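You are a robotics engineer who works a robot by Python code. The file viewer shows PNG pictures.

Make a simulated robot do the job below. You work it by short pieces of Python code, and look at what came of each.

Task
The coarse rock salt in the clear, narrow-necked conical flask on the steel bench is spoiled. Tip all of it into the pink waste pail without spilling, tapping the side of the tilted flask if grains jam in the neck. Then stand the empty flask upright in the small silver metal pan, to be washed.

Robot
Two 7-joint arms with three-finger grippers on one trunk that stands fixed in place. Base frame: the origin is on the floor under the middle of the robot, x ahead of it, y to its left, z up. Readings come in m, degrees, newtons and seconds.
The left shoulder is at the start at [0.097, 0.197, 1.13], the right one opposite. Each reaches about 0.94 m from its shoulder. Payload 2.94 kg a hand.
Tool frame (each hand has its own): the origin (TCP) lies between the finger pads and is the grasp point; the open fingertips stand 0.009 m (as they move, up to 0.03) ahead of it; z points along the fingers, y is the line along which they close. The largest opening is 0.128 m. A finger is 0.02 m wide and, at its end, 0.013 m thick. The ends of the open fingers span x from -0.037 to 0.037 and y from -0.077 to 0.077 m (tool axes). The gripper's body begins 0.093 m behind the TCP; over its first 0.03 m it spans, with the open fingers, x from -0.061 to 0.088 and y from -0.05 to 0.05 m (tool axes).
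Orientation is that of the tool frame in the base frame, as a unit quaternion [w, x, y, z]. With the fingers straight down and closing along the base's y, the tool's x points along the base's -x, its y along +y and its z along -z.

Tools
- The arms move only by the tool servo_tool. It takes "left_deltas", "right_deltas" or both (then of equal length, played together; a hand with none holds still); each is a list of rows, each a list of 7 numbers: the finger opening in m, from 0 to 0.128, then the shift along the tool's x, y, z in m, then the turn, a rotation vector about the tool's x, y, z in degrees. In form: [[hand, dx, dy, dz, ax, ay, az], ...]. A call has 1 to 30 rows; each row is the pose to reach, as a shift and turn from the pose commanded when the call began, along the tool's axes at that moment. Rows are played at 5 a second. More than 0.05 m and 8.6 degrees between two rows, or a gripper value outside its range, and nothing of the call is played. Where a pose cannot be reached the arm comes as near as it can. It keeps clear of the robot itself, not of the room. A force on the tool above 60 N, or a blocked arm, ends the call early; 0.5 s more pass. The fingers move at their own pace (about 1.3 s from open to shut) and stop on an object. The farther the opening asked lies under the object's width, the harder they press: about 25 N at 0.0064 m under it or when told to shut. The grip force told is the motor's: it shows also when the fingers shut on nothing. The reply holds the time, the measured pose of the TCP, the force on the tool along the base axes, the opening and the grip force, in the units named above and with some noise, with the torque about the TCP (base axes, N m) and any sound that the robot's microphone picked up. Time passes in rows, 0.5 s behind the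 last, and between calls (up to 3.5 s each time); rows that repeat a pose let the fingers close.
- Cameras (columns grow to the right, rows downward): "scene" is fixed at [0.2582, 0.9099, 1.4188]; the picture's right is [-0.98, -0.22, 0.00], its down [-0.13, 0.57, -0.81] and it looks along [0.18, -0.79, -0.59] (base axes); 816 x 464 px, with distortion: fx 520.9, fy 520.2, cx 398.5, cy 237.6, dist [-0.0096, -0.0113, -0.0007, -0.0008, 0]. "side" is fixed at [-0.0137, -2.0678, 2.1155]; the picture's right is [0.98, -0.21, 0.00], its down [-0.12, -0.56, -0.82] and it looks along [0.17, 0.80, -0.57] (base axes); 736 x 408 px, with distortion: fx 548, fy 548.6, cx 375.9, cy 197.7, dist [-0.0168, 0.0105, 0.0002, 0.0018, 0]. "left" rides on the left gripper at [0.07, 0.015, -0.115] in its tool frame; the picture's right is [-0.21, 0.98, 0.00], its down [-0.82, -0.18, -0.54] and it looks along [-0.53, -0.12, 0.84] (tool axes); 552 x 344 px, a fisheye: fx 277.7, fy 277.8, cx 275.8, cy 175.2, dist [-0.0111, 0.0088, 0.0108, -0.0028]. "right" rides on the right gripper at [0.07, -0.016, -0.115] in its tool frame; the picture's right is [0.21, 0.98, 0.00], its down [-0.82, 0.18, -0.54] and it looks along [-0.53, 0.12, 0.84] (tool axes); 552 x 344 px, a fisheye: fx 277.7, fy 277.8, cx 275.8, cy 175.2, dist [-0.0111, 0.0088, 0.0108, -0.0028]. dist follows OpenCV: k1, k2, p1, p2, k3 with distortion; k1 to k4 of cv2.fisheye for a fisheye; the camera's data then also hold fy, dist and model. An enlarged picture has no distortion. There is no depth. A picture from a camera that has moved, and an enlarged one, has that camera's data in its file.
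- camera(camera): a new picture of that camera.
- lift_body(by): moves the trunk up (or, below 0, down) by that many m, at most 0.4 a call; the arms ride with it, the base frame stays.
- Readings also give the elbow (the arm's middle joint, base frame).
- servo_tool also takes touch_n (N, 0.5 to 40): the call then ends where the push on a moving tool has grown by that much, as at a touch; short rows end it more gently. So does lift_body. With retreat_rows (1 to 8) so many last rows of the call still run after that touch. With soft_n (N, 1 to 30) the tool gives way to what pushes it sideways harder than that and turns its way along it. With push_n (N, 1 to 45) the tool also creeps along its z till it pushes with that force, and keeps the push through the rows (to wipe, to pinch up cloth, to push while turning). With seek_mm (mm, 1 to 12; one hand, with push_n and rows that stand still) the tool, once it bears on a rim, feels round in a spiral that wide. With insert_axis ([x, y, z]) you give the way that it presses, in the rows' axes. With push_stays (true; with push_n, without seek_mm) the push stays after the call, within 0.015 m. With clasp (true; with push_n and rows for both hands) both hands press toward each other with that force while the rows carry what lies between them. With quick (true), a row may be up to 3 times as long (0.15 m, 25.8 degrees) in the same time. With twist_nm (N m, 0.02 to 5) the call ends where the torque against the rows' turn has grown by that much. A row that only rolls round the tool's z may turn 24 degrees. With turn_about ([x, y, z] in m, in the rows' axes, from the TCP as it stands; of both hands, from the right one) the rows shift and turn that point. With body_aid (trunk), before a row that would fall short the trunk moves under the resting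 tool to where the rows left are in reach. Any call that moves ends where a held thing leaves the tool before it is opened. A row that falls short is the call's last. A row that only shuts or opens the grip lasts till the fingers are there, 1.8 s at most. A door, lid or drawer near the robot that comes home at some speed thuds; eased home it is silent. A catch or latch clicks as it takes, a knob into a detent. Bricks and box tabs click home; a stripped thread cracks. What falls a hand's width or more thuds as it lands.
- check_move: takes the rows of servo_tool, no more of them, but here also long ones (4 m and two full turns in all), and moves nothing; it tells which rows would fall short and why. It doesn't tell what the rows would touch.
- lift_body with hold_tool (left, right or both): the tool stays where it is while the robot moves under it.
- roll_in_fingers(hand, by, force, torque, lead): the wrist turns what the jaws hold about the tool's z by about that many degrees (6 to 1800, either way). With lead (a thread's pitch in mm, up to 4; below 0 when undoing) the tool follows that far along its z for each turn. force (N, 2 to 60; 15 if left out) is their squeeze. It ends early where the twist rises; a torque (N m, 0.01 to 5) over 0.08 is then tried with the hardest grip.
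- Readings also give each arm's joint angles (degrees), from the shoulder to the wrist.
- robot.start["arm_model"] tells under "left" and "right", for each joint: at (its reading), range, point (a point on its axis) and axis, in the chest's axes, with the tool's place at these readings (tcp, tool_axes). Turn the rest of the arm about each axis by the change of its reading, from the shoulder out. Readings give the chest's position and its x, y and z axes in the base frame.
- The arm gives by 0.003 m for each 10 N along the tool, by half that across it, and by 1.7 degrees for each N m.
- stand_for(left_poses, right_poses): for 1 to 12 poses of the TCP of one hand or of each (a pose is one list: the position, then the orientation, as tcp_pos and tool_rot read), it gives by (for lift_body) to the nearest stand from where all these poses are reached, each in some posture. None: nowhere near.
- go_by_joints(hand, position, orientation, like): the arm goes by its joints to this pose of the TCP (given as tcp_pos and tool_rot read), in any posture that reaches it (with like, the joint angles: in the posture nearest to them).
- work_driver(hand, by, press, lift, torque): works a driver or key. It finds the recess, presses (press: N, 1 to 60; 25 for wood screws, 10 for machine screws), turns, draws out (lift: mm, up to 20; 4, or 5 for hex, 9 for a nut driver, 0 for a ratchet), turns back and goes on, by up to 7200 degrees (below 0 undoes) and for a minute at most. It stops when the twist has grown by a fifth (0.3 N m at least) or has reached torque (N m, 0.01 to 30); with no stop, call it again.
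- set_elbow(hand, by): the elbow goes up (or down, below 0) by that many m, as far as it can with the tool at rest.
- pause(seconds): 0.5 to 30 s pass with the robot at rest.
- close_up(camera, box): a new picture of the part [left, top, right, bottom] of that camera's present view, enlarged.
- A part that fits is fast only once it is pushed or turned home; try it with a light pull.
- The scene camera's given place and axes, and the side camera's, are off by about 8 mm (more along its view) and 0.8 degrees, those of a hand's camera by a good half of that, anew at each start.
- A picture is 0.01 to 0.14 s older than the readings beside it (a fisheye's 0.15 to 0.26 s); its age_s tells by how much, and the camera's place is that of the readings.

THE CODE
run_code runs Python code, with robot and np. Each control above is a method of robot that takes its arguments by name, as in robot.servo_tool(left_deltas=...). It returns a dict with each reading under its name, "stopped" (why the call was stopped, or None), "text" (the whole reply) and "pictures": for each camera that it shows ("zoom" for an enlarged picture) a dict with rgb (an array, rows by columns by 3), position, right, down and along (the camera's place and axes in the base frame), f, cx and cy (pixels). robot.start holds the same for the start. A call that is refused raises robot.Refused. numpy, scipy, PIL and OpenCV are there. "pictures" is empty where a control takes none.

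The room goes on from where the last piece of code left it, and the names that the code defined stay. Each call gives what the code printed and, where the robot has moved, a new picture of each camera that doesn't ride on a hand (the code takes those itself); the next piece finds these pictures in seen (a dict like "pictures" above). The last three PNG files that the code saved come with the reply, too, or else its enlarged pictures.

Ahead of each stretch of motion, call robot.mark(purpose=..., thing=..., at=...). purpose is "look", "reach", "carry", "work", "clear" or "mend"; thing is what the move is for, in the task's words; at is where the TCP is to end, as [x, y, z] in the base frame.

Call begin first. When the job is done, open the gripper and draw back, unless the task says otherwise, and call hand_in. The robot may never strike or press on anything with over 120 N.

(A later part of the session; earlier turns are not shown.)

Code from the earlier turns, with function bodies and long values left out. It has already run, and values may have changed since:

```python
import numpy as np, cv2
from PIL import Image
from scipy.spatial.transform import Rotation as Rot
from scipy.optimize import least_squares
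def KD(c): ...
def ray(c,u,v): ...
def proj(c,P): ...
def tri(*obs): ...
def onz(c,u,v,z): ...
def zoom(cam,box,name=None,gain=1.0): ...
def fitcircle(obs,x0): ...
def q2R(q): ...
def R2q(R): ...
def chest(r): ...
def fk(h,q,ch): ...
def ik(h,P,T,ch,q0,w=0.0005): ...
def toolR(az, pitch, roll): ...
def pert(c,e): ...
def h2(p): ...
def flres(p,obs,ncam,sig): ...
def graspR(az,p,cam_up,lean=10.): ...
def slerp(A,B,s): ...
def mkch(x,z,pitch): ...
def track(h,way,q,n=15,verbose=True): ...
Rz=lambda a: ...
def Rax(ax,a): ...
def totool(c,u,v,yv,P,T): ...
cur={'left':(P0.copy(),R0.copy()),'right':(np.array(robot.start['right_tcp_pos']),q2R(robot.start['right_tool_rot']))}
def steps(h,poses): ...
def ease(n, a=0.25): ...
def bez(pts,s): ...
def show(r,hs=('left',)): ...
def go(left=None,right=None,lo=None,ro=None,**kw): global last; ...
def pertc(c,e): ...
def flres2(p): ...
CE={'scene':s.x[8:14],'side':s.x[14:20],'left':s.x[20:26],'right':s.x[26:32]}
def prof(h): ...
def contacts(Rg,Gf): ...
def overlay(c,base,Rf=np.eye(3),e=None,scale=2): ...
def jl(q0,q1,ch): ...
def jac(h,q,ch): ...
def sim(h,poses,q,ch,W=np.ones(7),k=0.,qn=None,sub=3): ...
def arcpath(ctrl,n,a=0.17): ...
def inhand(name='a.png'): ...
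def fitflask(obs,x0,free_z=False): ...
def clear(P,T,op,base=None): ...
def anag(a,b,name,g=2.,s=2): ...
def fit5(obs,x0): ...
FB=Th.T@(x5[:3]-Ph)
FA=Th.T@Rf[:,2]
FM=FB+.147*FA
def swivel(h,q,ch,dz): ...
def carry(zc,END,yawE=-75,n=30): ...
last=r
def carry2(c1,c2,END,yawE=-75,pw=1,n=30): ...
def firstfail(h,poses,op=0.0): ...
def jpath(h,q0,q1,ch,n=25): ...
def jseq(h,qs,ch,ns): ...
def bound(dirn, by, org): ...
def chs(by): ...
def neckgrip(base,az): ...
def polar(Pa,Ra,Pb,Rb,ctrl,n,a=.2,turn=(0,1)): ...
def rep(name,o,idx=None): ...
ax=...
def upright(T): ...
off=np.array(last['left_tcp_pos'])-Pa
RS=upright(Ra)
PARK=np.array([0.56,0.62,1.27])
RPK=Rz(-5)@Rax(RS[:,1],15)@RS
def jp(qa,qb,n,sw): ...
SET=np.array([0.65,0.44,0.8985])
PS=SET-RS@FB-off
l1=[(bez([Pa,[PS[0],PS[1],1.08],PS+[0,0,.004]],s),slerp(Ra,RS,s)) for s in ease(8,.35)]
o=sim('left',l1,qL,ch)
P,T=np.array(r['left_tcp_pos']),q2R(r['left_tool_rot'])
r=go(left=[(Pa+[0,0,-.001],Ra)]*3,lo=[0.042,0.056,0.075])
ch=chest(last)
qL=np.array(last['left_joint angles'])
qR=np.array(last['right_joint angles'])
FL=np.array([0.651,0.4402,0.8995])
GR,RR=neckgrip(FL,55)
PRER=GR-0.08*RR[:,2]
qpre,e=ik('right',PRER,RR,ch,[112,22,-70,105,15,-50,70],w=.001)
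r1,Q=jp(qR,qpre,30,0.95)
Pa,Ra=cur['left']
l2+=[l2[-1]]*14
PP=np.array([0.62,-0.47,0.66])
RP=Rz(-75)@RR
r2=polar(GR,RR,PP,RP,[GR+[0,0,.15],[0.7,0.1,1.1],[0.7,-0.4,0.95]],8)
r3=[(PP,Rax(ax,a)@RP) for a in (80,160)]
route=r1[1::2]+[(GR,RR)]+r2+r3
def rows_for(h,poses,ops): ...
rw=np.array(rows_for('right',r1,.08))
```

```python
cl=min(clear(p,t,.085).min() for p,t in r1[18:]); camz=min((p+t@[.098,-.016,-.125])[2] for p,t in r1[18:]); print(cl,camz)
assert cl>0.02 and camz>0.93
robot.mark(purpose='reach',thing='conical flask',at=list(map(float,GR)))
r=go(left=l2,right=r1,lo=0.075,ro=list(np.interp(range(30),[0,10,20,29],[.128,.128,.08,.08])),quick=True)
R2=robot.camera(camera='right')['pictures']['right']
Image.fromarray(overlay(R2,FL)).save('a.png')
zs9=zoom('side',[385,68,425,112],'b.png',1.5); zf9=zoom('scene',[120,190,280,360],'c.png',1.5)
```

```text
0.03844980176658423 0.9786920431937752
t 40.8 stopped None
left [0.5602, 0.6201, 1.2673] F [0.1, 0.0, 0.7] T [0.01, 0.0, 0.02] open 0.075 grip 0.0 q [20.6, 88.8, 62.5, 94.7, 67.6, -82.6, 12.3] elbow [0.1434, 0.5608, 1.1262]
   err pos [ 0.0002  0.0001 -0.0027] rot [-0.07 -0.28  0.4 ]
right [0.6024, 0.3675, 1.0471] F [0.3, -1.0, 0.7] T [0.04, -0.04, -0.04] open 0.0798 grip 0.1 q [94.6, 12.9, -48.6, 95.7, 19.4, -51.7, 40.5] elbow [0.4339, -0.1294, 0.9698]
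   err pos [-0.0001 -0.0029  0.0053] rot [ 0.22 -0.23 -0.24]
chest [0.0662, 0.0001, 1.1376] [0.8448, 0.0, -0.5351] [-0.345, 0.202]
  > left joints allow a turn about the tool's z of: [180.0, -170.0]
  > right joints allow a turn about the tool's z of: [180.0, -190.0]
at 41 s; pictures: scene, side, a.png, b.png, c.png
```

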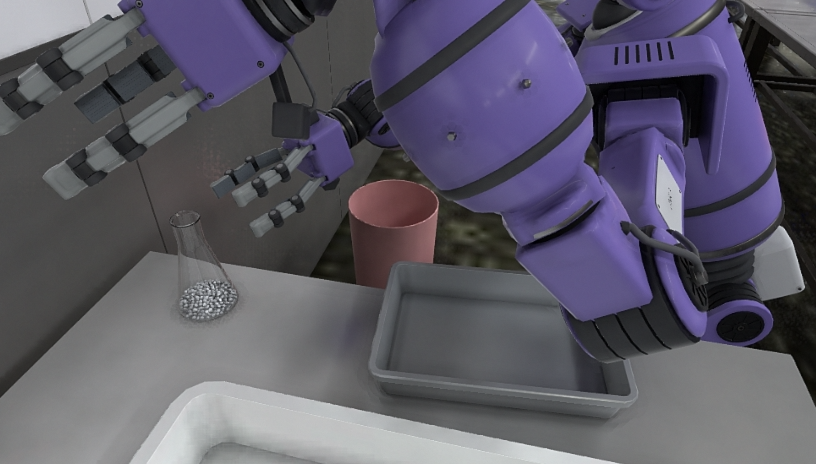

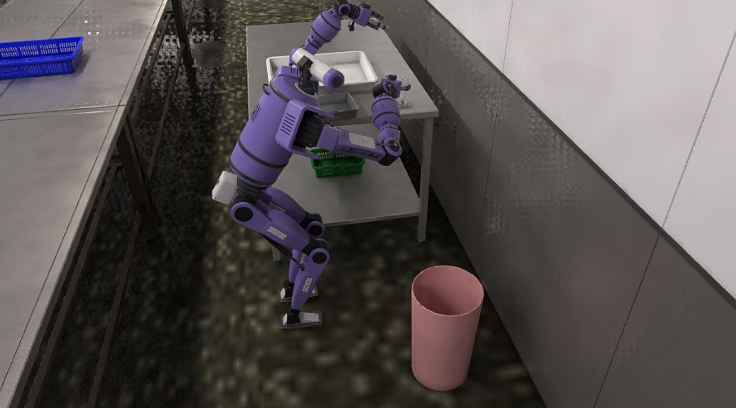

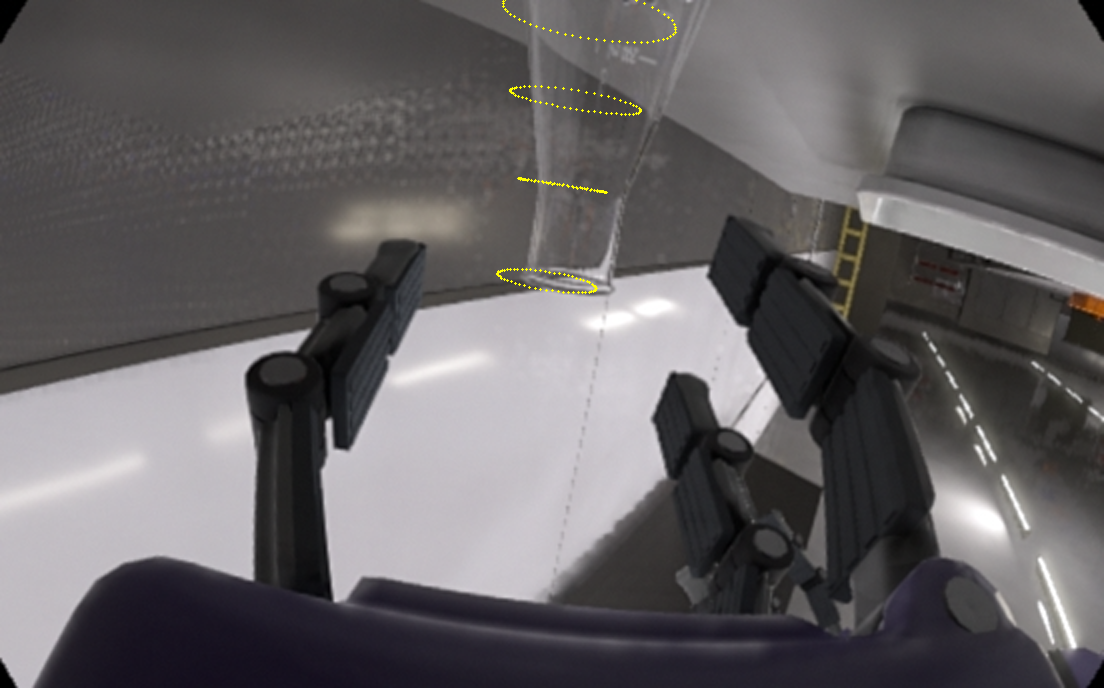

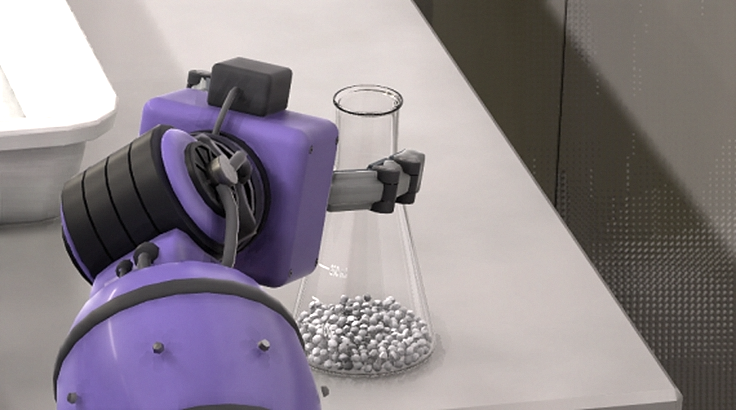

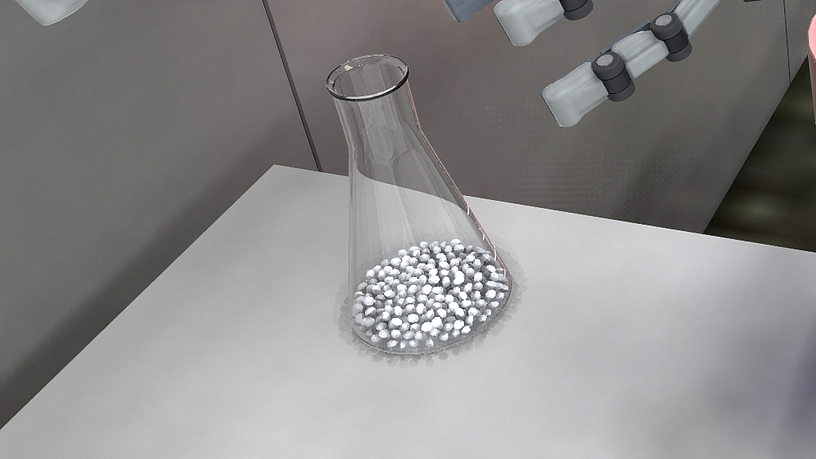

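```python
zA=zoom('right',[315,100,445,290],'a.png',2.5); zB=zoom('right',[120,110,230,230],'b.png',2.5); zC=zoom('right',[230,0,380,160])
for n in ('a.png','b.png'): Image.open(n).resize((1104,1104),Image.BICUBIC).save(n)
im=np.clip((zC['rgb'].astype(float)-30)*2.2,0,255).astype(np.uint8)
Image.fromarray(cv2.resize(im,None,fx=2,fy=2,interpolation=cv2.INTER_CUBIC)).save('c.png')
Pn,Tn=np.array(last['right_tcp_pos']),q2R(last['right_tool_rot'])
obs=[('scene',zf9,'lipc',[(367.5,78)]),('scene',zf9,'cone',[(349,170),(349,300),(425,145),(495,255)]),('scene',zf9,'base',[(360,340),(412,356),(470,340),(507,305)]),('side',zs9,'lipc',[(368,101)]),('side',zs9,'base',[(330,372),(380,375),(425,358)])]
print(fitflask(obs,[.65,.44,.9],True))
```

```text
(array([0.6487, 0.4426, 0.8981]), array([ 0.3,  0.3,  0. , -0.6, -1.1, -1.6, -1.1, -0.8, -0.3, -0. ,  0.4,
       -1.1,  0.6,  0.8, -0.6,  0.4, -1.2]))
at 41 s; pictures: a.png, b.png, c.png
```

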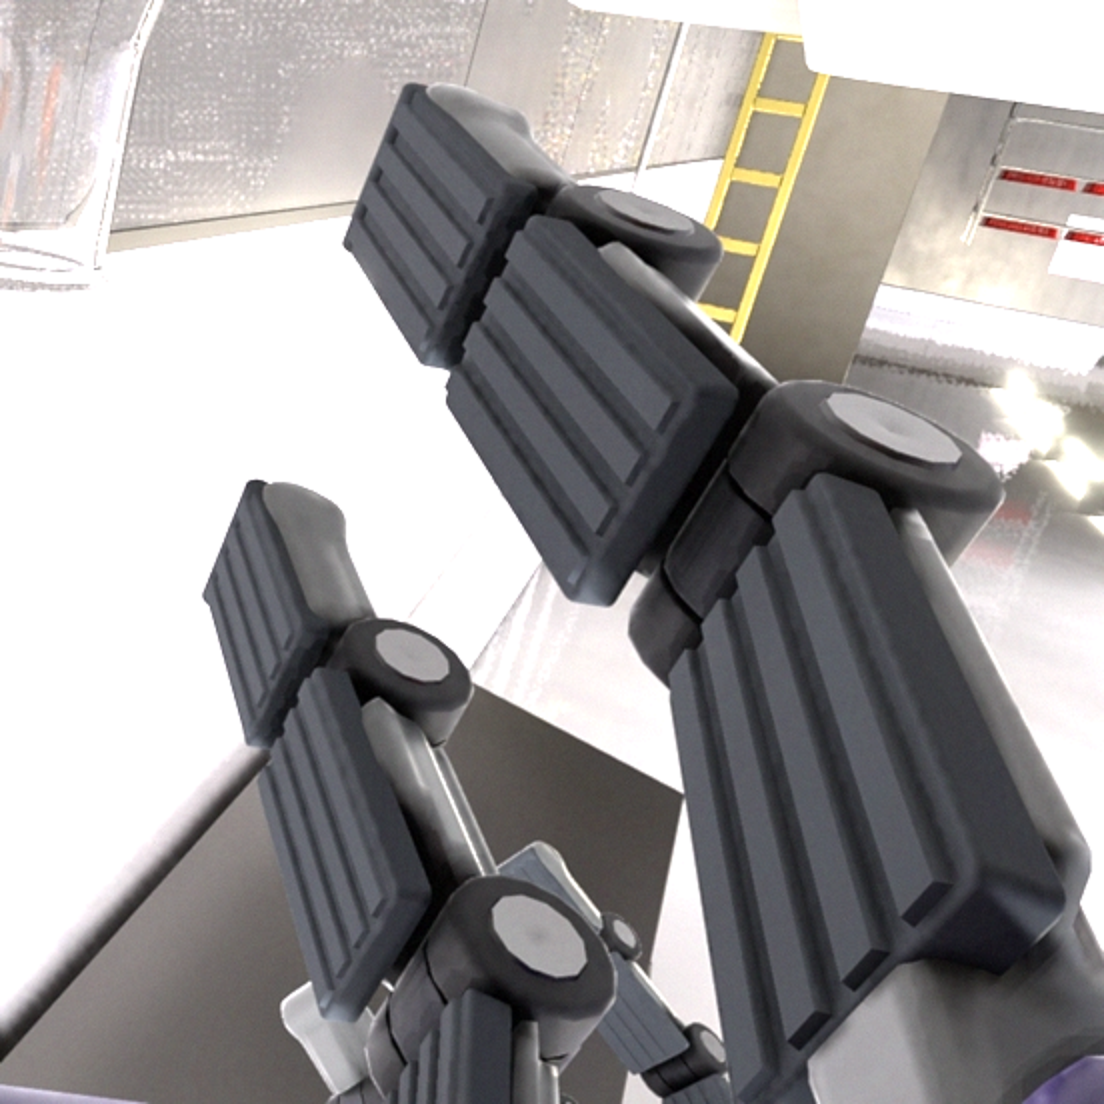

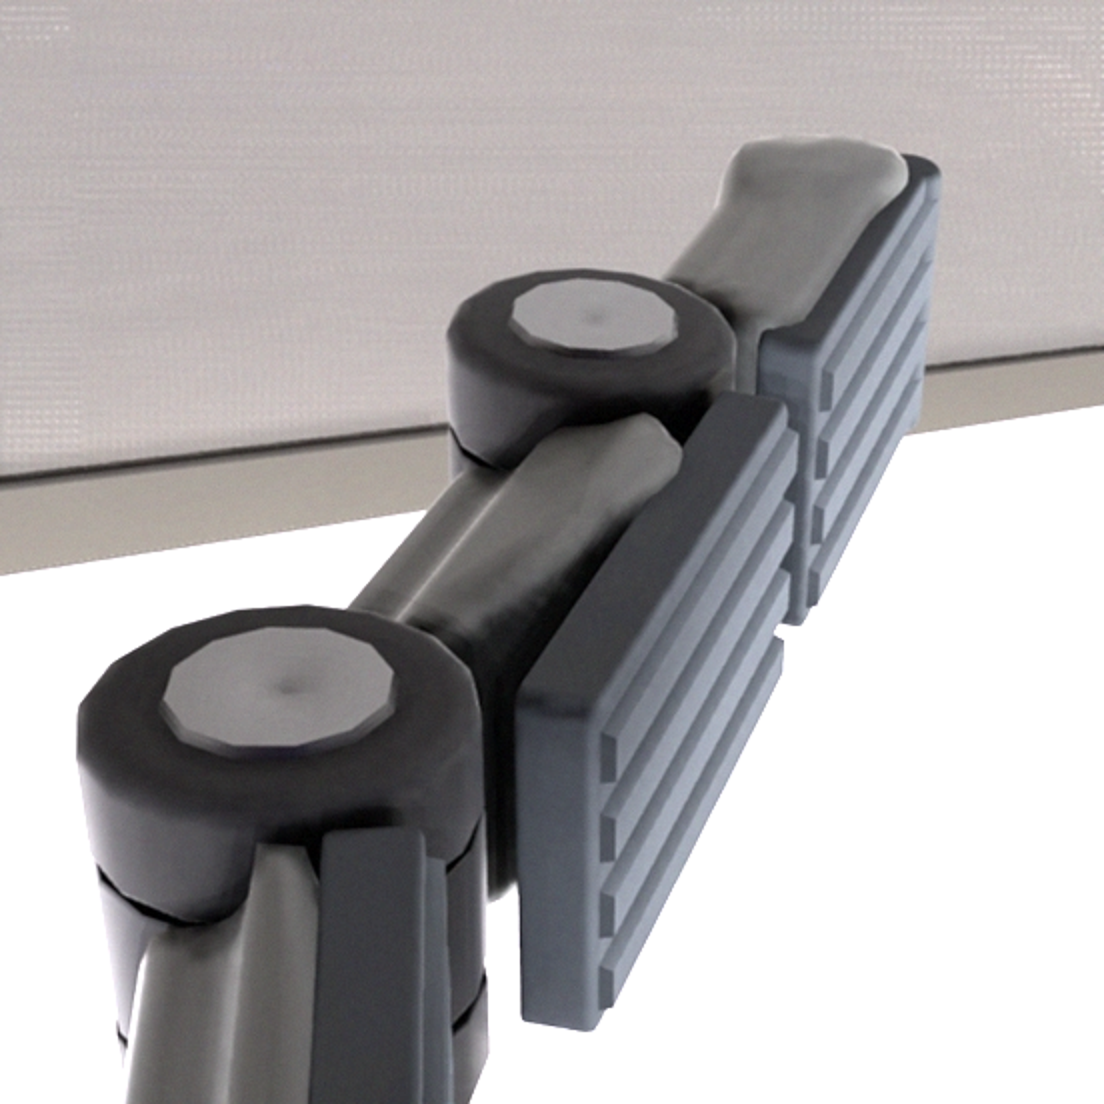

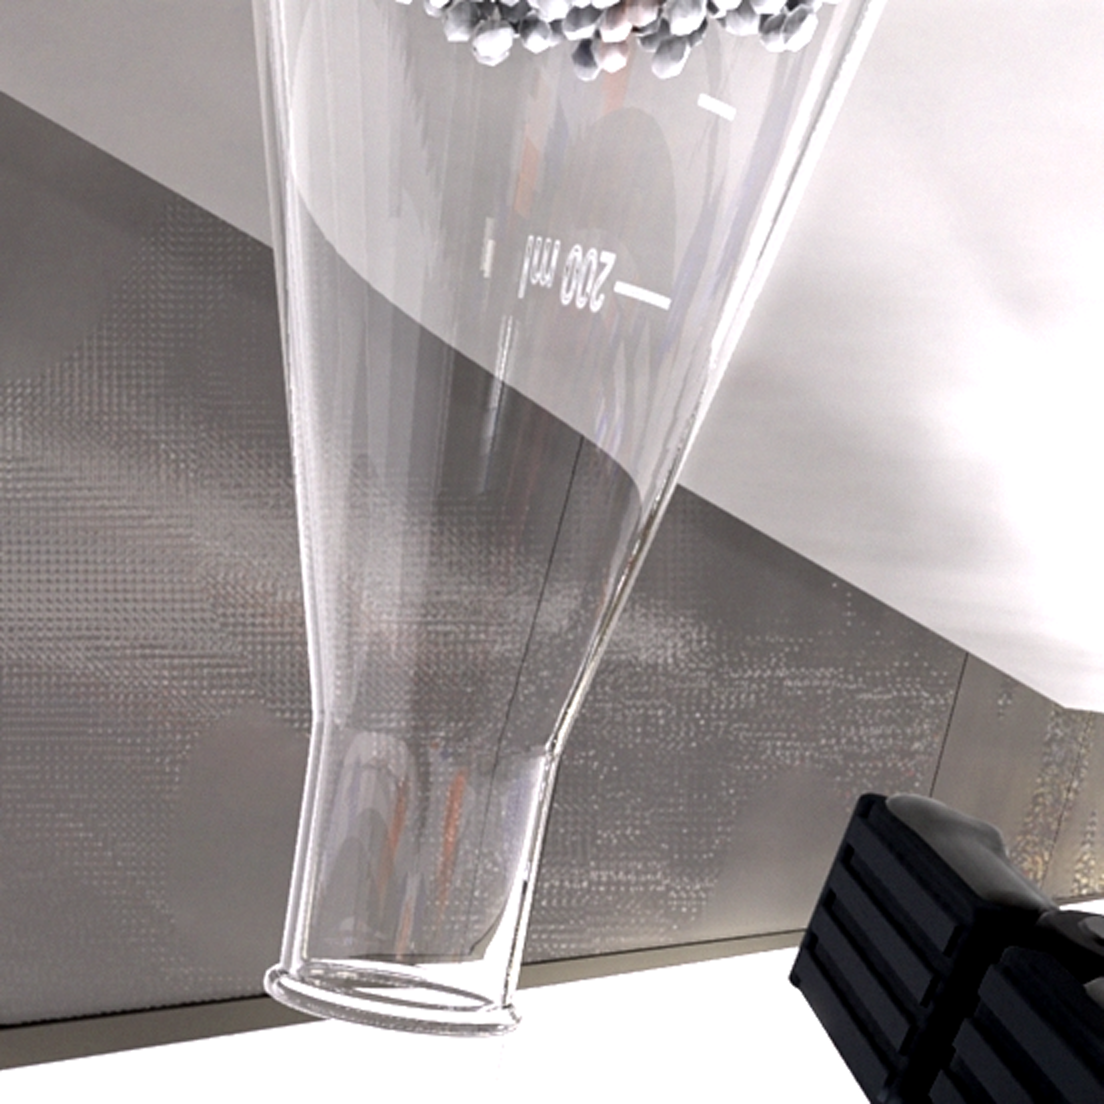

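```python
padsR=[(zA,+1,0.027,h2([(406,85),(343,246),(515,186),(421,360)])),(zA,+1,-0.027,h2([(247,483),(203,597),(306,632),(249,742)])),(zB,-1,0.0,h2([(940,170),(918,428),(815,345),(806,622)]))]
obsR=[('cone',h2([(254,20),(274,250),(296,500),(311,690),(872,20),(682,485),(600,665)])),('neck',h2([(304,780),(282,950),(552,800),(520,980)]))]
def resR(p):
    x,y,z0=p[:3]; e=p[3:9]; zt,yy=p[9:11]; out=[]; cc=pertc(zC,e)
    for kind,pts in obsR:
        for u,v in pts:
            o,d=ray(cc,u,v); t=np.linalg.norm(o-[x,y,z0+.07])+np.linspace(-.1,.1,2000); P=o+t[:,None]*d; hs=P[:,2]-z0
            r=.0172 if kind=='neck' else .0417+(.0172-.0417)*(hs-0.006)/(.1088-0.006)
            out.append((np.hypot(P[:,0]-x,P[:,1]-y)-r).min()/.0004)
    out+=list((proj(cc,[x,y,z0+.1455])[0]-np.array(h2([(393,997)])[0]))/2)
    for c,sg,xc,pts in padsR:
        cc=pertc(c,e); hw=.0097; zb=zt-.0294; Q=np.array([[xc+hw,sg*yy,zt],[xc-hw,sg*yy,zt],[xc+hw,sg*yy,zb],[xc-hw,sg*yy,zb]])
        out+=list(((proj(cc,Pn+Q@Tn.T)-np.array(pts))/3).ravel())
    out+=[(zt-.024)/.004,(yy-.041)/.001,(x-.650)/.003,(y-.4415)/.003,(z0-.899)/.0015]+list(e[:3]/.003)+list(e[3:]/.4)
    return np.array(out)
s=least_squares(resR,np.r_[.65,.44,.899,np.zeros(6),.024,.041],x_scale=[.001]*6+[.2]*3+[.001]*2)
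print(s.x.round(4),np.abs(s.fun).max(),np.sqrt(np.diag(np.linalg.inv(s.jac.T@s.jac)))[:3].round(4))
CE['right']=s.x[3:9]
r=robot.camera(camera='right'); print(r.get('right_tcp_pos'), r['pictures']['right']['position']-R2['position'])
```

```text
[ 0.6457  0.4442  0.899  -0.0009  0.0013 -0.0012  0.7757 -0.389   0.1893
  0.0273  0.0409] 2.571592322787192 [0.0012 0.0019 0.0009]
None [0. 0. 0.]
at 41 s; pictures: none, as the robot has not moved
```

```python
def sync(h): cur[h]=(np.array(last[h+'_tcp_pos']),q2R(last[h+'_tool_rot']))
sync('right')
FL=np.array([0.6465,0.444,0.899]); GR,RR=neckgrip(FL,55)
Pa,Ra=cur['right']
poses=[(Pa+(GR-Pa)*s,slerp(Ra,RR,s)) for s in ease(7,.35)]
print([clear(p,t,.07).min().round(3) for p,t in poses])
r=go(right=poses,ro=[.08,.08,.08,.076,.072,.068,.064])
R3=robot.camera(camera='right')['pictures']['right']
Image.fromarray(overlay(R3,FL,e=CE['right'])).save('a.png')
zC=zoom('right',[190,40,410,260]); im=np.clip((zC['rgb'].astype(float)-10)*1.8,0,255).astype(np.uint8)
Image.fromarray(cv2.resize(im,None,fx=2,fy=2,interpolation=cv2.INTER_CUBIC)).save('b.png')
zf9=zoom('scene',[120,170,280,340],'c.png',1.5)
print(contacts(q2R(r['right_tool_rot']),np.array(r['right_tcp_pos'])-FL).round(4))
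```

```text
[np.float64(0.043), np.float64(0.034), np.float64(0.021), np.float64(0.013), np.float64(0.013), np.float64(0.014), np.float64(0.014)]
t 42.7 stopped None
right [0.6419, 0.4394, 1.0187] F [-1.2, -1.0, 0.0] T [-0.04, 0.02, -0.03] open 0.0638 grip 0.1 q [99.9, 4.0, -50.8, 74.1, 19.3, -39.7, 39.0] elbow [0.4255, -0.0651, 0.9928]
   err pos [ 0.0006  0.0012 -0.0019] rot [ 0.18 -0.06  0.11]
chest [0.065, 0.001, 1.1394] [0.8453, 0.0, -0.5343] [-0.345, 0.202]
  > right joints allow a turn about the tool's z of: [180.0, -200.0]
[[ 0.0366  0.0204  0.0177  0.081 ]
 [-0.027   0.0202 -0.0005  0.147 ]
 [ 0.0097 -0.0195  0.0107  0.1065]]
at 43 s; pictures: scene, side, a.png, b.png, c.png
```

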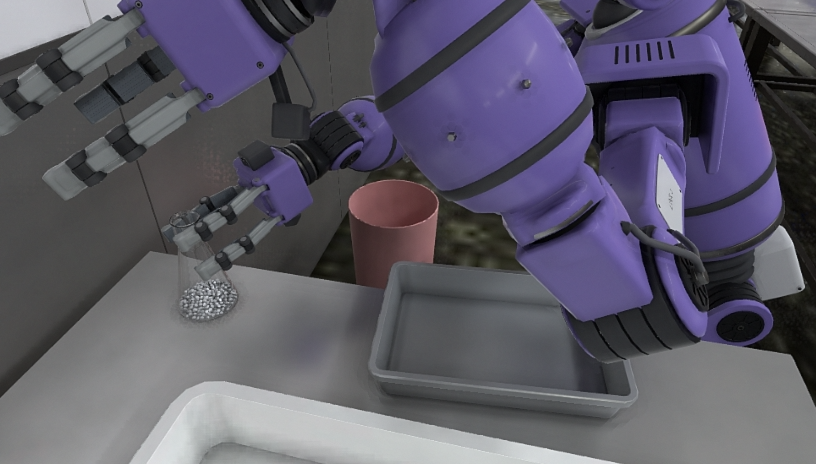

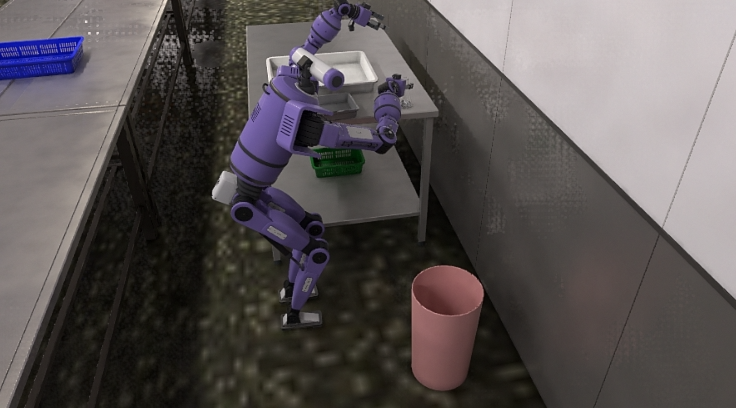

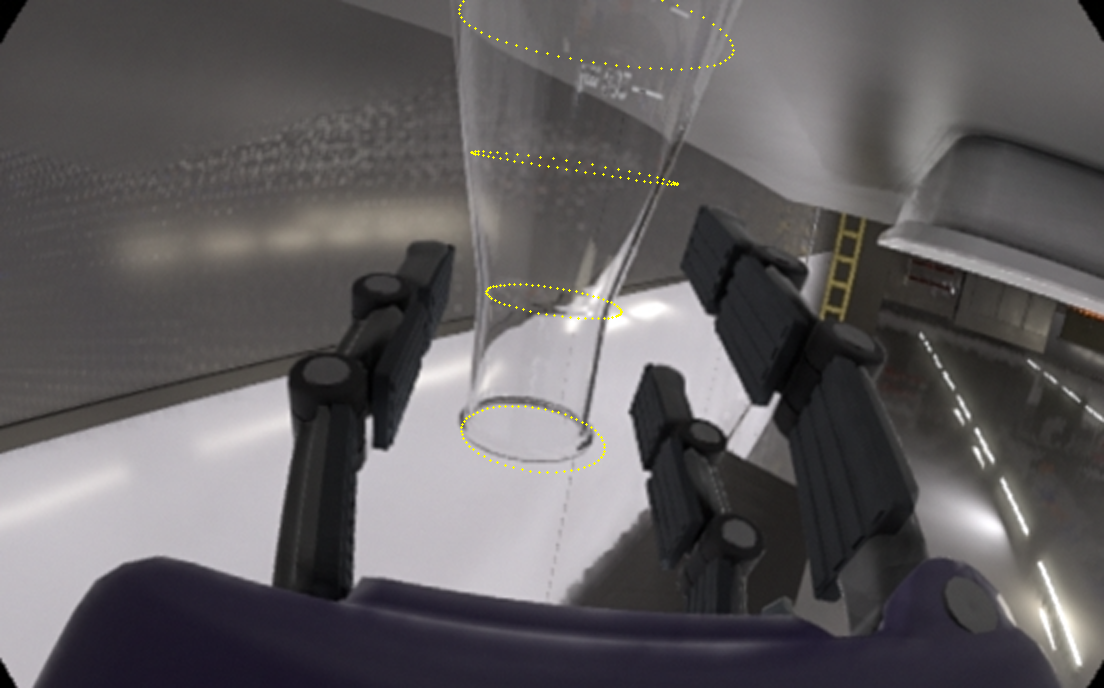

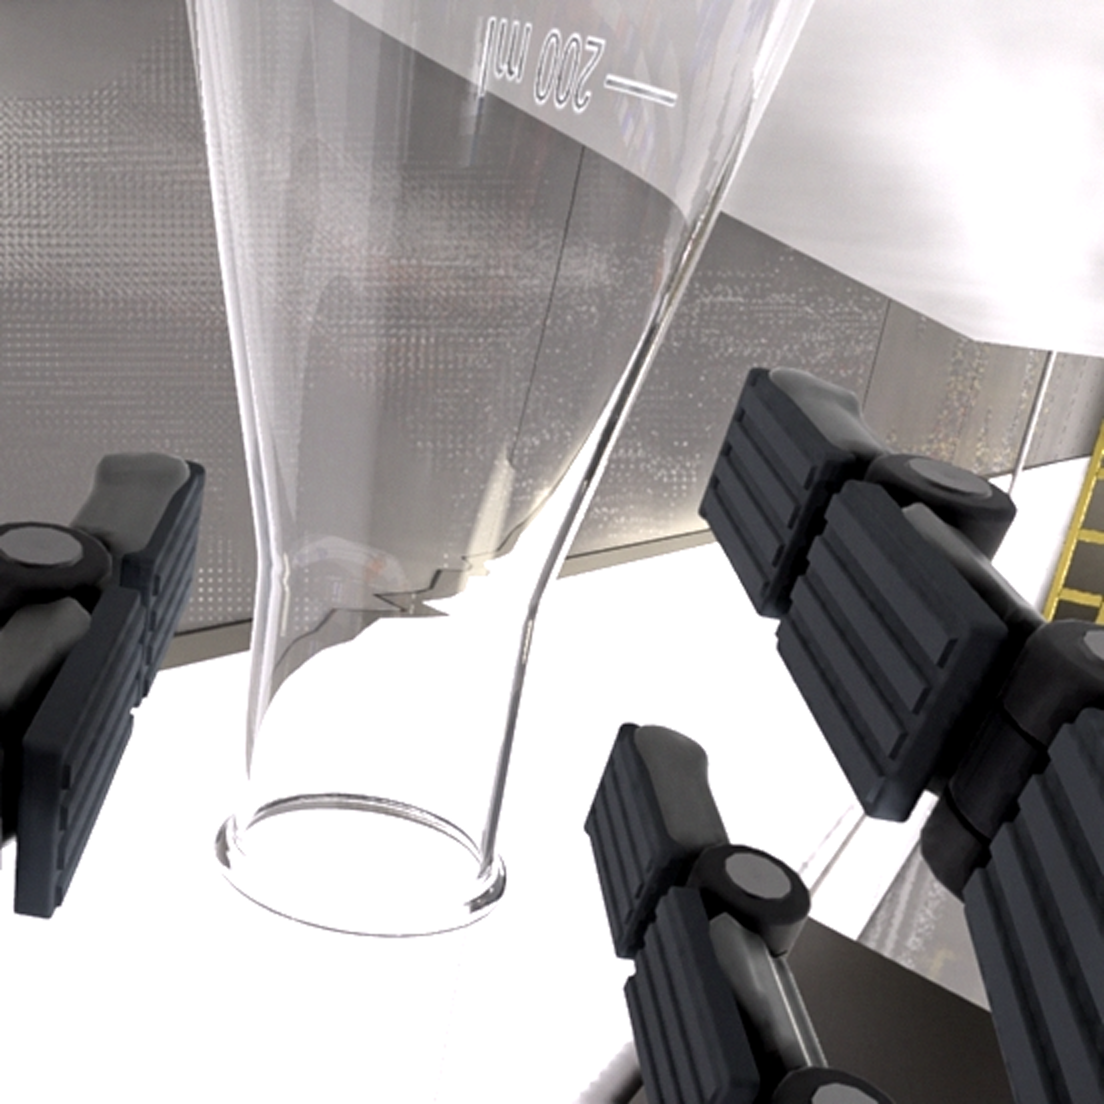

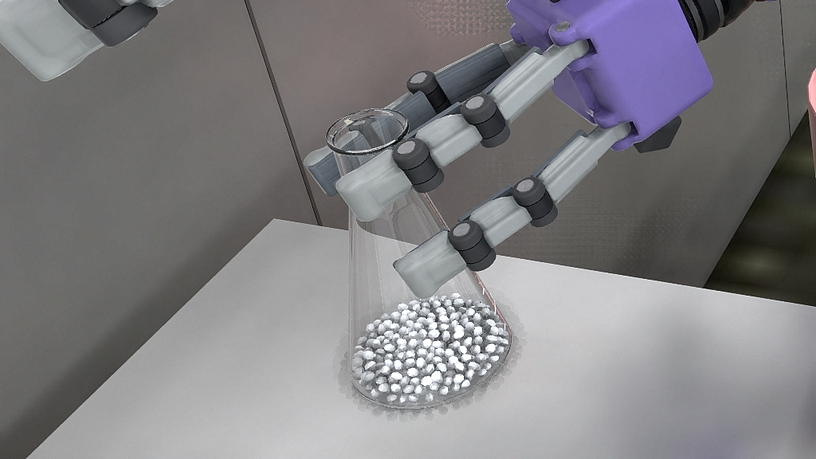

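```python
Pn,Tn=np.array(last['right_tcp_pos']),q2R(last['right_tool_rot'])
obs=[('right',zC,'cone',h2([(189,20),(218,250),(246,470),(805,20),(720,215),(610,460)])),('right',zC,'neck',h2([(253,620),(247,680),(526,690),(500,830)])),('right',zC,'lipc',h2([(361,863)]))]
xr,fr=fitflask(obs,[.65,.44,.9],True); print(xr,fr)
cc=pertc(zC,CE['right'])
for sg,xc in ((1,.027),(1,-.027),(-1,0)):
    print((proj(cc,Pn+np.array([[xc+.0097,sg*.033,.030],[xc-.0097,sg*.033,.030]])@Tn.T)*2).round(0).tolist())
print('mouth in tool',(Tn.T@(xr+[0,0,.147]-Pn)).round(4),'left had',FM.round(4))
print(contacts(Tn,Pn-xr).round(4))
```

```text
[0.6502 0.4461 0.8996] [ 0.1  0.1  0.2 -0.   0.2  0.2 -0.  -0.1 -0.1 -0.1  0.1 -0.1  0.2]
[[742.0, 362.0], [690.0, 505.0]]
[[613.0, 719.0], [576.0, 821.0]]
[[185.0, 458.0], [170.0, 589.0]]
mouth in tool [-0.0297 -0.0014  0.0027] left had [-0.0268 -0.0013 -0.0007]
[[ 0.0366  0.0189  0.0208  0.0795]
 [-0.0286  0.0184  0.0031  0.147 ]
 [ 0.0097 -0.0218  0.0138  0.105 ]]
at 43 s; pictures: none, as the robot has not moved
```

```python
print(Tn.T@(zC['position']-Pn),Tn.T@zC['along'],Tn.T@zC['right'])
padsR=[(zC,+1,0.027,h2([(751,370),(699,512),(828,462),(762,611)])),(zC,+1,-0.027,h2([(622,724),(584,825),(672,862),(619,955)])),(zC,-1,0.0,h2([(204,465),(192,590),(158,565),(146,695)]))]
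def resR2(p):
    x,y,z0=p[:3]; e=p[3:9]; zt,yy=p[9:11]; out=[]; cc=pertc(zC,e)
    for _,_,kind,pts in obs[:2]:
        for u,v in pts:
            o,d=ray(cc,u,v); t=np.linalg.norm(o-[x,y,z0+.07])+np.linspace(-.1,.1,2000); P=o+t[:,None]*d; hs=P[:,2]-z0
            r=.0172 if kind=='neck' else .0417+(.0172-.0417)*(hs-0.006)/(.1088-0.006)
            out.append((np.hypot(P[:,0]-x,P[:,1]-y)-r).min()/.0003)
    out+=list((proj(cc,[x,y,z0+.1455])[0]-np.array(obs[2][3][0]))/2)
    for c,sg,xc,pts in padsR:
        hw=.0097; zb=zt-.0294; Q=np.array([[xc+hw,sg*yy,zt],[xc-hw,sg*yy,zt],[xc+hw,sg*yy,zb],[xc-hw,sg*yy,zb]])
        out+=list(((proj(cc,Pn+Q@Tn.T)-np.array(pts))/2).ravel())
    out+=[(zt-.028)/.002,(yy-.033)/.001]+list((e[:3]-CE['right'][:3])/.002)+list((e[3:]-CE['right'][3:])/.4)
    return np.array(out)
s=least_squares(resR2,np.r_[.65,.444,.899,CE['right'],.028,.033],x_scale=[.001]*6+[.2]*3+[.001]*2)
print(s.x.round(4),np.abs(s.fun).max()); xr=s.x[:3]
print('mouth in tool',(Tn.T@(xr+[0,0,.147]-Pn)).round(4)); print(contacts(Tn,Pn-xr).round(4))
```

```text
[ 0.07122734 -0.0138829  -0.11488525] [-0.52860297  0.11545039  0.84102675] [0.21588151 0.97649453 0.00162218]
[ 0.6518  0.4442  0.9005 -0.0033  0.0014 -0.0032  0.9157 -0.3196  0.1497
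  0.0297  0.0332] 3.0152095105019896
mouth in tool [-0.0305 -0.0037  0.0018]
[[ 0.0367  0.0168  0.0206  0.0785]
 [-0.0295  0.0161  0.0022  0.147 ]
 [ 0.0096 -0.0244  0.0138  0.104 ]]
at 43 s; pictures: none, as the robot has not moved
```

```python
Pa,Ra=cur['right']; G2=Pa+Ra@np.array([-0.0028,-0.0027,0.002])
r=go(right=[((Pa+G2)/2,Ra)]+[(G2,Ra)]*5,ro=[0.056,0.05,0.042,0.0,0.0,0.0])
za=zoom('right',[190,40,410,260])
if 0.035<r['right_opening']<0.0395:
    robot.mark(purpose='carry',thing='conical flask',at=[0.62,-0.47,0.62])
    r=go(right=[(G2+[0,0,d],Ra) for d in (.003,.007,.011,.011,.011)],ro=0.0)
zb=zoom('right',[190,40,410,260]); anag(za,zb,'a.png',1.3)
zf9=zoom('scene',[120,170,280,340]); zs9=zoom('side',[385,68,425,112])
im=np.clip((zf9['rgb'].astype(float)-20)*1.8,0,255).astype(np.uint8); Image.fromarray(cv2.resize(im,None,fx=2,fy=2,interpolation=cv2.INTER_CUBIC)).save('b.png')
```

```text
t 44.4 stopped None
right [0.6448, 0.4406, 1.0212] F [-0.1, -0.5, -0.4] T [0.14, 0.08, 0.0] open 0.0366 grip 25.1 q [100.5, 4.0, -50.6, 73.2, 20.0, -39.2, 38.7] elbow [0.4252, -0.0627, 0.9984]
   err pos [-0.0004  0.0019 -0.0015] rot [0.32 0.02 0.09]
chest [0.0649, 0.0009, 1.1394] [0.8454, 0.0, -0.5342] [-0.345, 0.202]
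  > right joints allow a turn about the tool's z of: [180.0, -200.0]
t 45.6 stopped None
right [0.6449, 0.4394, 1.031] F [-0.1, 0.5, -1.6] T [0.01, -0.02, -0.01] open 0.0366 grip 24.8 q [101.5, 4.2, -50.2, 73.6, 21.0, -40.2, 38.3] elbow [0.4289, -0.0641, 1.0061]
   err pos [-0.0003  0.0007 -0.0027] rot [ 0.18 -0.06  0.11]
chest [0.0651, 0.001, 1.1394] [0.8453, 0.0, -0.5343] [-0.345, 0.202]
  > right joints allow a turn about the tool's z of: [180.0, -200.0]
at 46 s; pictures: scene, side, a.png, b.png
```

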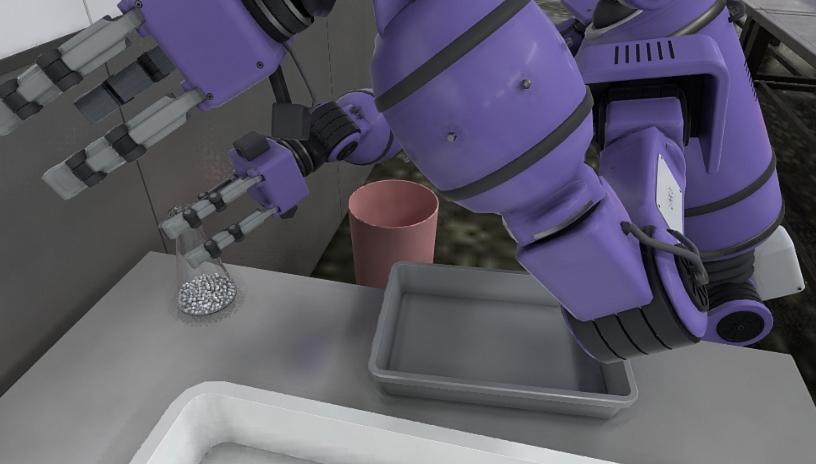

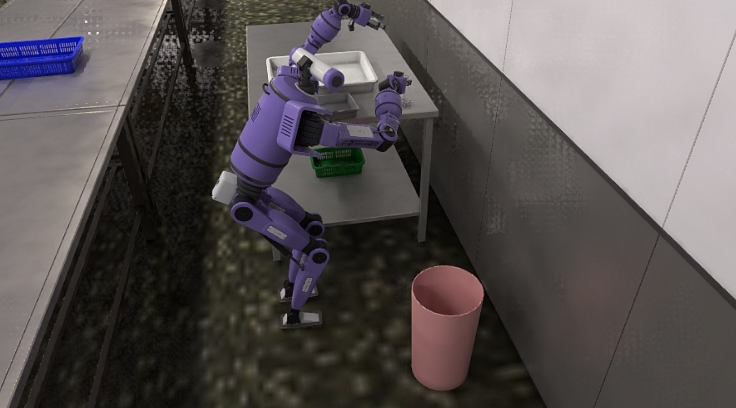

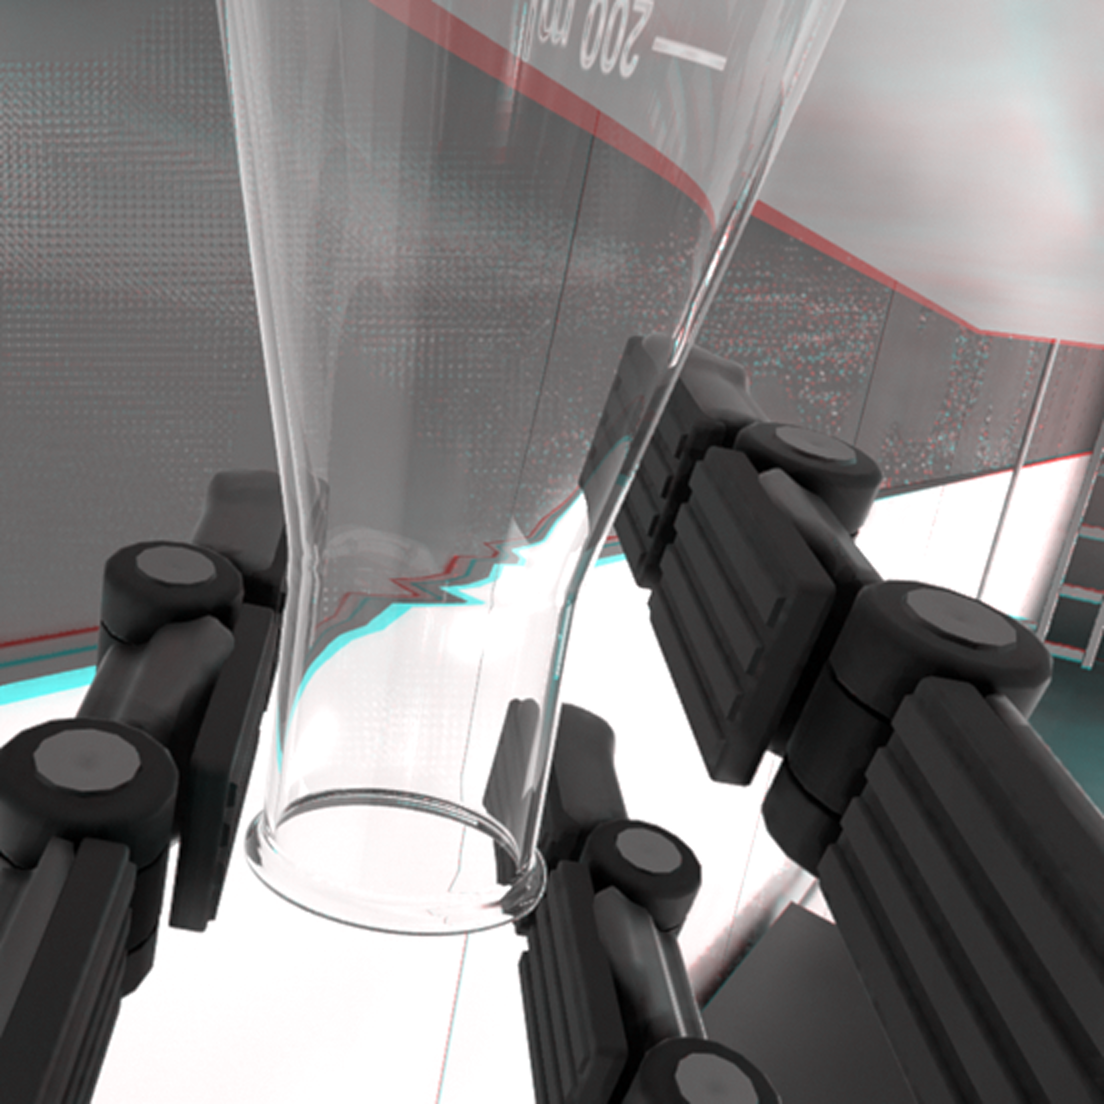

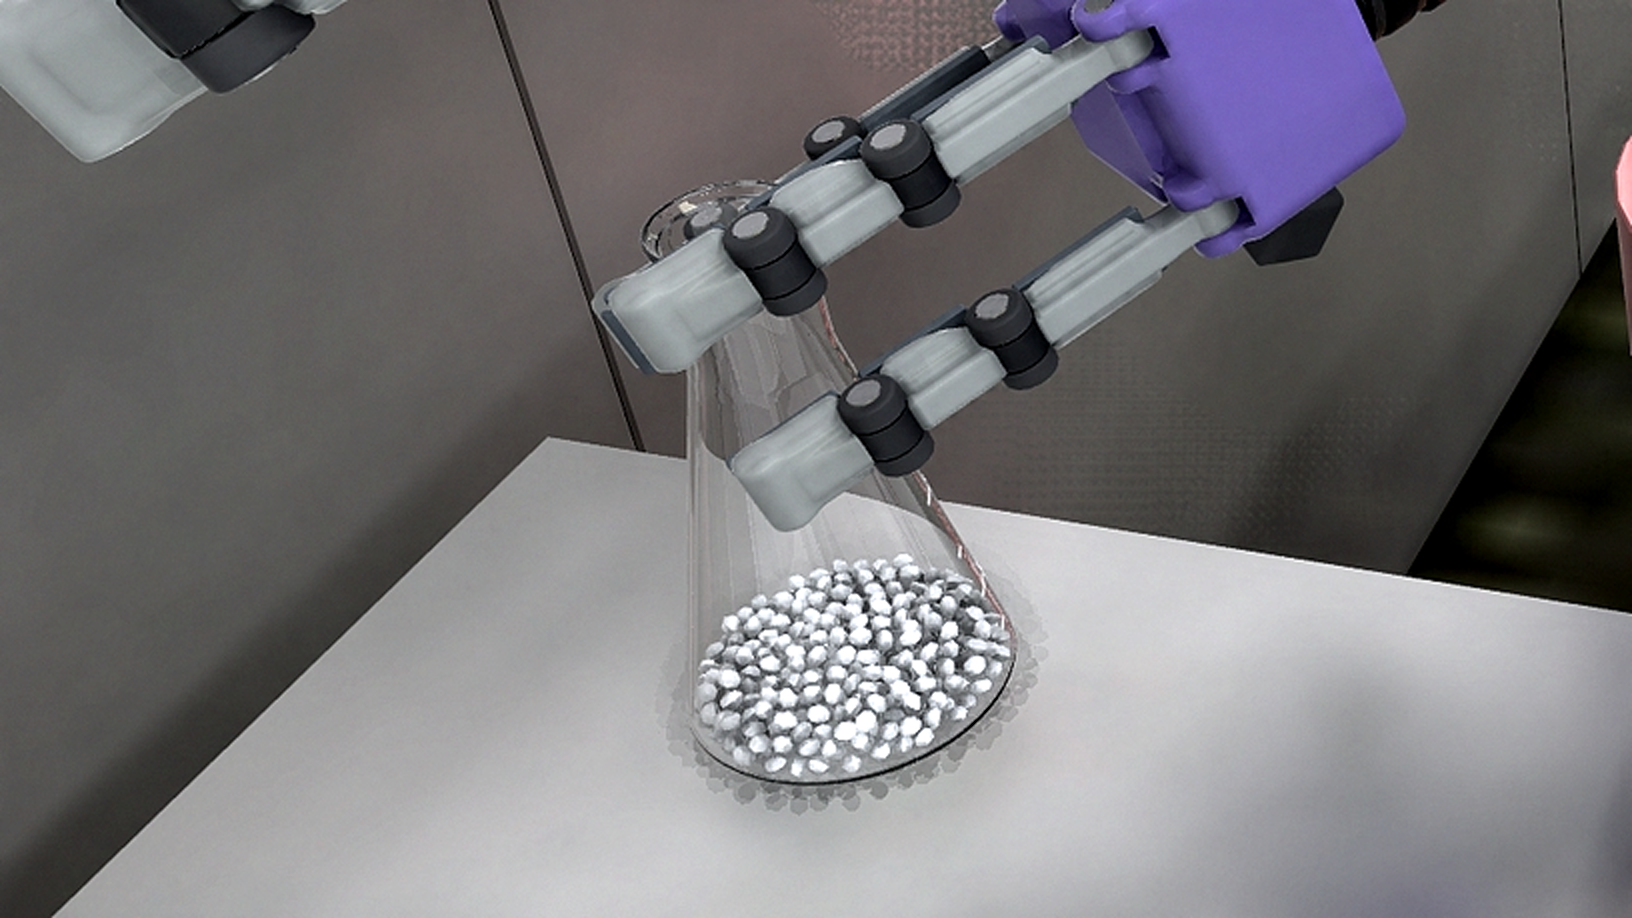

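```python
Ph,Th=np.array(last['right_tcp_pos']),q2R(last['right_tool_rot'])
obs=[('right',zb,'cone',h2([(219,20),(248,250),(275,465),(838,20),(757,205),(640,460)])),('right',zb,'neck',h2([(281,620),(273,740),(565,680),(543,820)])),('right',zb,'lipc',h2([(397,861)])),
     ('scene',zf9,'cone',h2([(686,400),(691,650),(925,480),(995,590)])),('scene',zf9,'base',h2([(708,752),(800,785),(920,757),(1003,690)]))]
x5,f5=fit5(obs,[.65,.444,.91,0,0]); print(x5[:3].round(4),np.degrees(x5[3:]).round(2),f5)
Rf=Rot.from_rotvec([x5[3],x5[4],0]).as_matrix()
FB=Th.T@(x5[:3]-Ph); FA=Th.T@Rf[:,2]; FM=FB+.147*FA; Tg=Rf.T@Th
print(FB.round(4),FA.round(3),FM.round(4))
PAIL=np.array([0.612,-0.497,0.505]); AZ=-18
Pa,Ra=cur['right']; ch=chest(last); qR=np.array(last['right_joint angles'])
RP=Rz(AZ-55)@upright(Ra)
fw=np.array([np.cos(np.radians(AZ)),np.sin(np.radians(AZ)),0]); rt=np.cross(fw,[0,0,1.]); axp=fw*np.cos(np.radians(4))+[0,0,-np.sin(np.radians(4))]
def pour(th):
    T=Rax(axp,th)@RP if th else RP
    M=PAIL+0.01*fw-rt*np.interp(th,[0,120,165],[0.03,0.03,0.015]); M[2]=np.interp(th,[0,45,90,110,165],[0.73,0.68,0.615,0.60,0.595])
    return M-T@FM,T
HAND=np.array([[x,y,z] for x in(-.061,.05) for y in(-.05,.05) for z in(-.093,-.16)]+[[.098,-.016,-.125]])
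for th in (0,45,90,120,150,165):
    p,t=pour(th); print(th,p.round(3),'tilt %.0f'%np.degrees(np.arccos((t@FA)[2])),'hand low %.3f'%(p+HAND@t.T)[:,2].min(),'wrist',(p-.238*t[:,2]).round(3),'base z %.3f'%(p+t@FB)[2])
PE,RE_=pour(40)
ps=arcpath([Pa,Pa+[0,-.02,.12],[0.70,0.12,1.08],[0.72,-0.42,0.98],PE],30,.17); e=ease(30,.17)
r2=[]
for p,s in zip(ps,e):
    t=slerp(Ra,RP,np.clip((s-.04)/.86,0,1)); th=40*np.clip((s-.72)/.28,0,1)
    r2.append((p,Rax(axp,th)@t if th>0 else t))
print(steps('right',r2),[(p+t@FB).round(2).tolist() for p,t in r2[:10]])
r3=[pour(th) for th in (60,80,100,120,140,165)]
q=rep('carry',sim('right',r2,qR,ch)); rep('roll',sim('right',r3,q,ch,sub=8))
print(robot.check_move(right_deltas=rows_for('right',r2,0.0))['text']); print(robot.check_move(right_deltas=rows_for('right',r2[1::2]+r3,0.0))['text'])
```

```text
[0.6488 0.4409 0.9106] [-0.46 -0.42] [ 0.2  0.3  0.4 -0.2 -0.  -0.3  0.  -0.6 -0.4  0.1  0.6  0.2 -1.   0.3
 -1.4 -0.6 -0.1  0.3  0.7 -0.2  0.2]
[ 0.1152 -0.0092  0.0341] [-0.965  0.067 -0.253] [-0.0267  0.0007 -0.0031]
code58:19: RuntimeWarning: invalid value encountered in arccos
  p,t=pour(th); print(th,p.round(3),'tilt %.0f'%np.degrees(np.arccos((t@FA)[2])),'hand low %.3f'%(p+HAND@t.T)[:,2].min(),'wrist',(p-.238*t[:,2]).round(3),'base z %.3f'%(p+t@FB)[2])
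0 [ 0.628 -0.469  0.703] tilt nan hand low 0.639 wrist [ 0.407 -0.402  0.764] base z 0.583
45 [ 0.634 -0.452  0.662] tilt 45 hand low 0.610 wrist [ 0.403 -0.413  0.706] base z 0.576
90 [ 0.637 -0.446  0.616] tilt 90 hand low 0.566 wrist [ 0.402 -0.415  0.628] base z 0.614
120 [ 0.637 -0.45   0.614] tilt 120 hand low 0.532 wrist [ 0.402 -0.411  0.604] base z 0.672
150 [ 0.631 -0.469  0.62 ] tilt 149 hand low 0.528 wrist [ 0.401 -0.414  0.596] base z 0.722
165 [ 0.628 -0.48   0.621] tilt 163 hand low 0.534 wrist [ 0.401 -0.414  0.594] base z 0.736
(np.float64(0.0438), np.float64(6.9)) [[0.65, 0.44, 0.92], [0.65, 0.43, 0.93], [0.65, 0.42, 0.95], [0.65, 0.39, 0.96], [0.66, 0.36, 0.97], [0.66, 0.31, 0.97], [0.67, 0.27, 0.97], [0.67, 0.23, 0.96], [0.68, 0.18, 0.96], [0.68, 0.14, 0.95]]
carry err 0.000
     [ 92.  26. -42. 107.  18. -63.  46.] [ 0.44 -0.21  0.98]
     [ 59.  54. -24. 127.   8. -62.  56.] [ 0.3  -0.43  0.93]
     [ 26.  48.  -2. 111. -14. -37.  78.] [ 0.13 -0.45  0.87]
     [ 23.  26.  13.  84. -21.  -3.  92.] [ 0.08 -0.35  0.8 ]
roll err 0.000
     [ 28.  22.  16.  69.  -5.  16. 110.] [ 0.11 -0.33  0.78]
     [ 31.  23.  13.  58.  11.  30. 135.] [ 0.13 -0.32  0.79]
     [ 32.  24.  12.  56.  18.  34. 149.] [ 0.13 -0.33  0.79]
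     [ 32.  24.  11.  55.  27.  37. 167.] [ 0.14 -0.33  0.79]
every row is in reach
every row is in reach
at 46 s; pictures: scene, side
```

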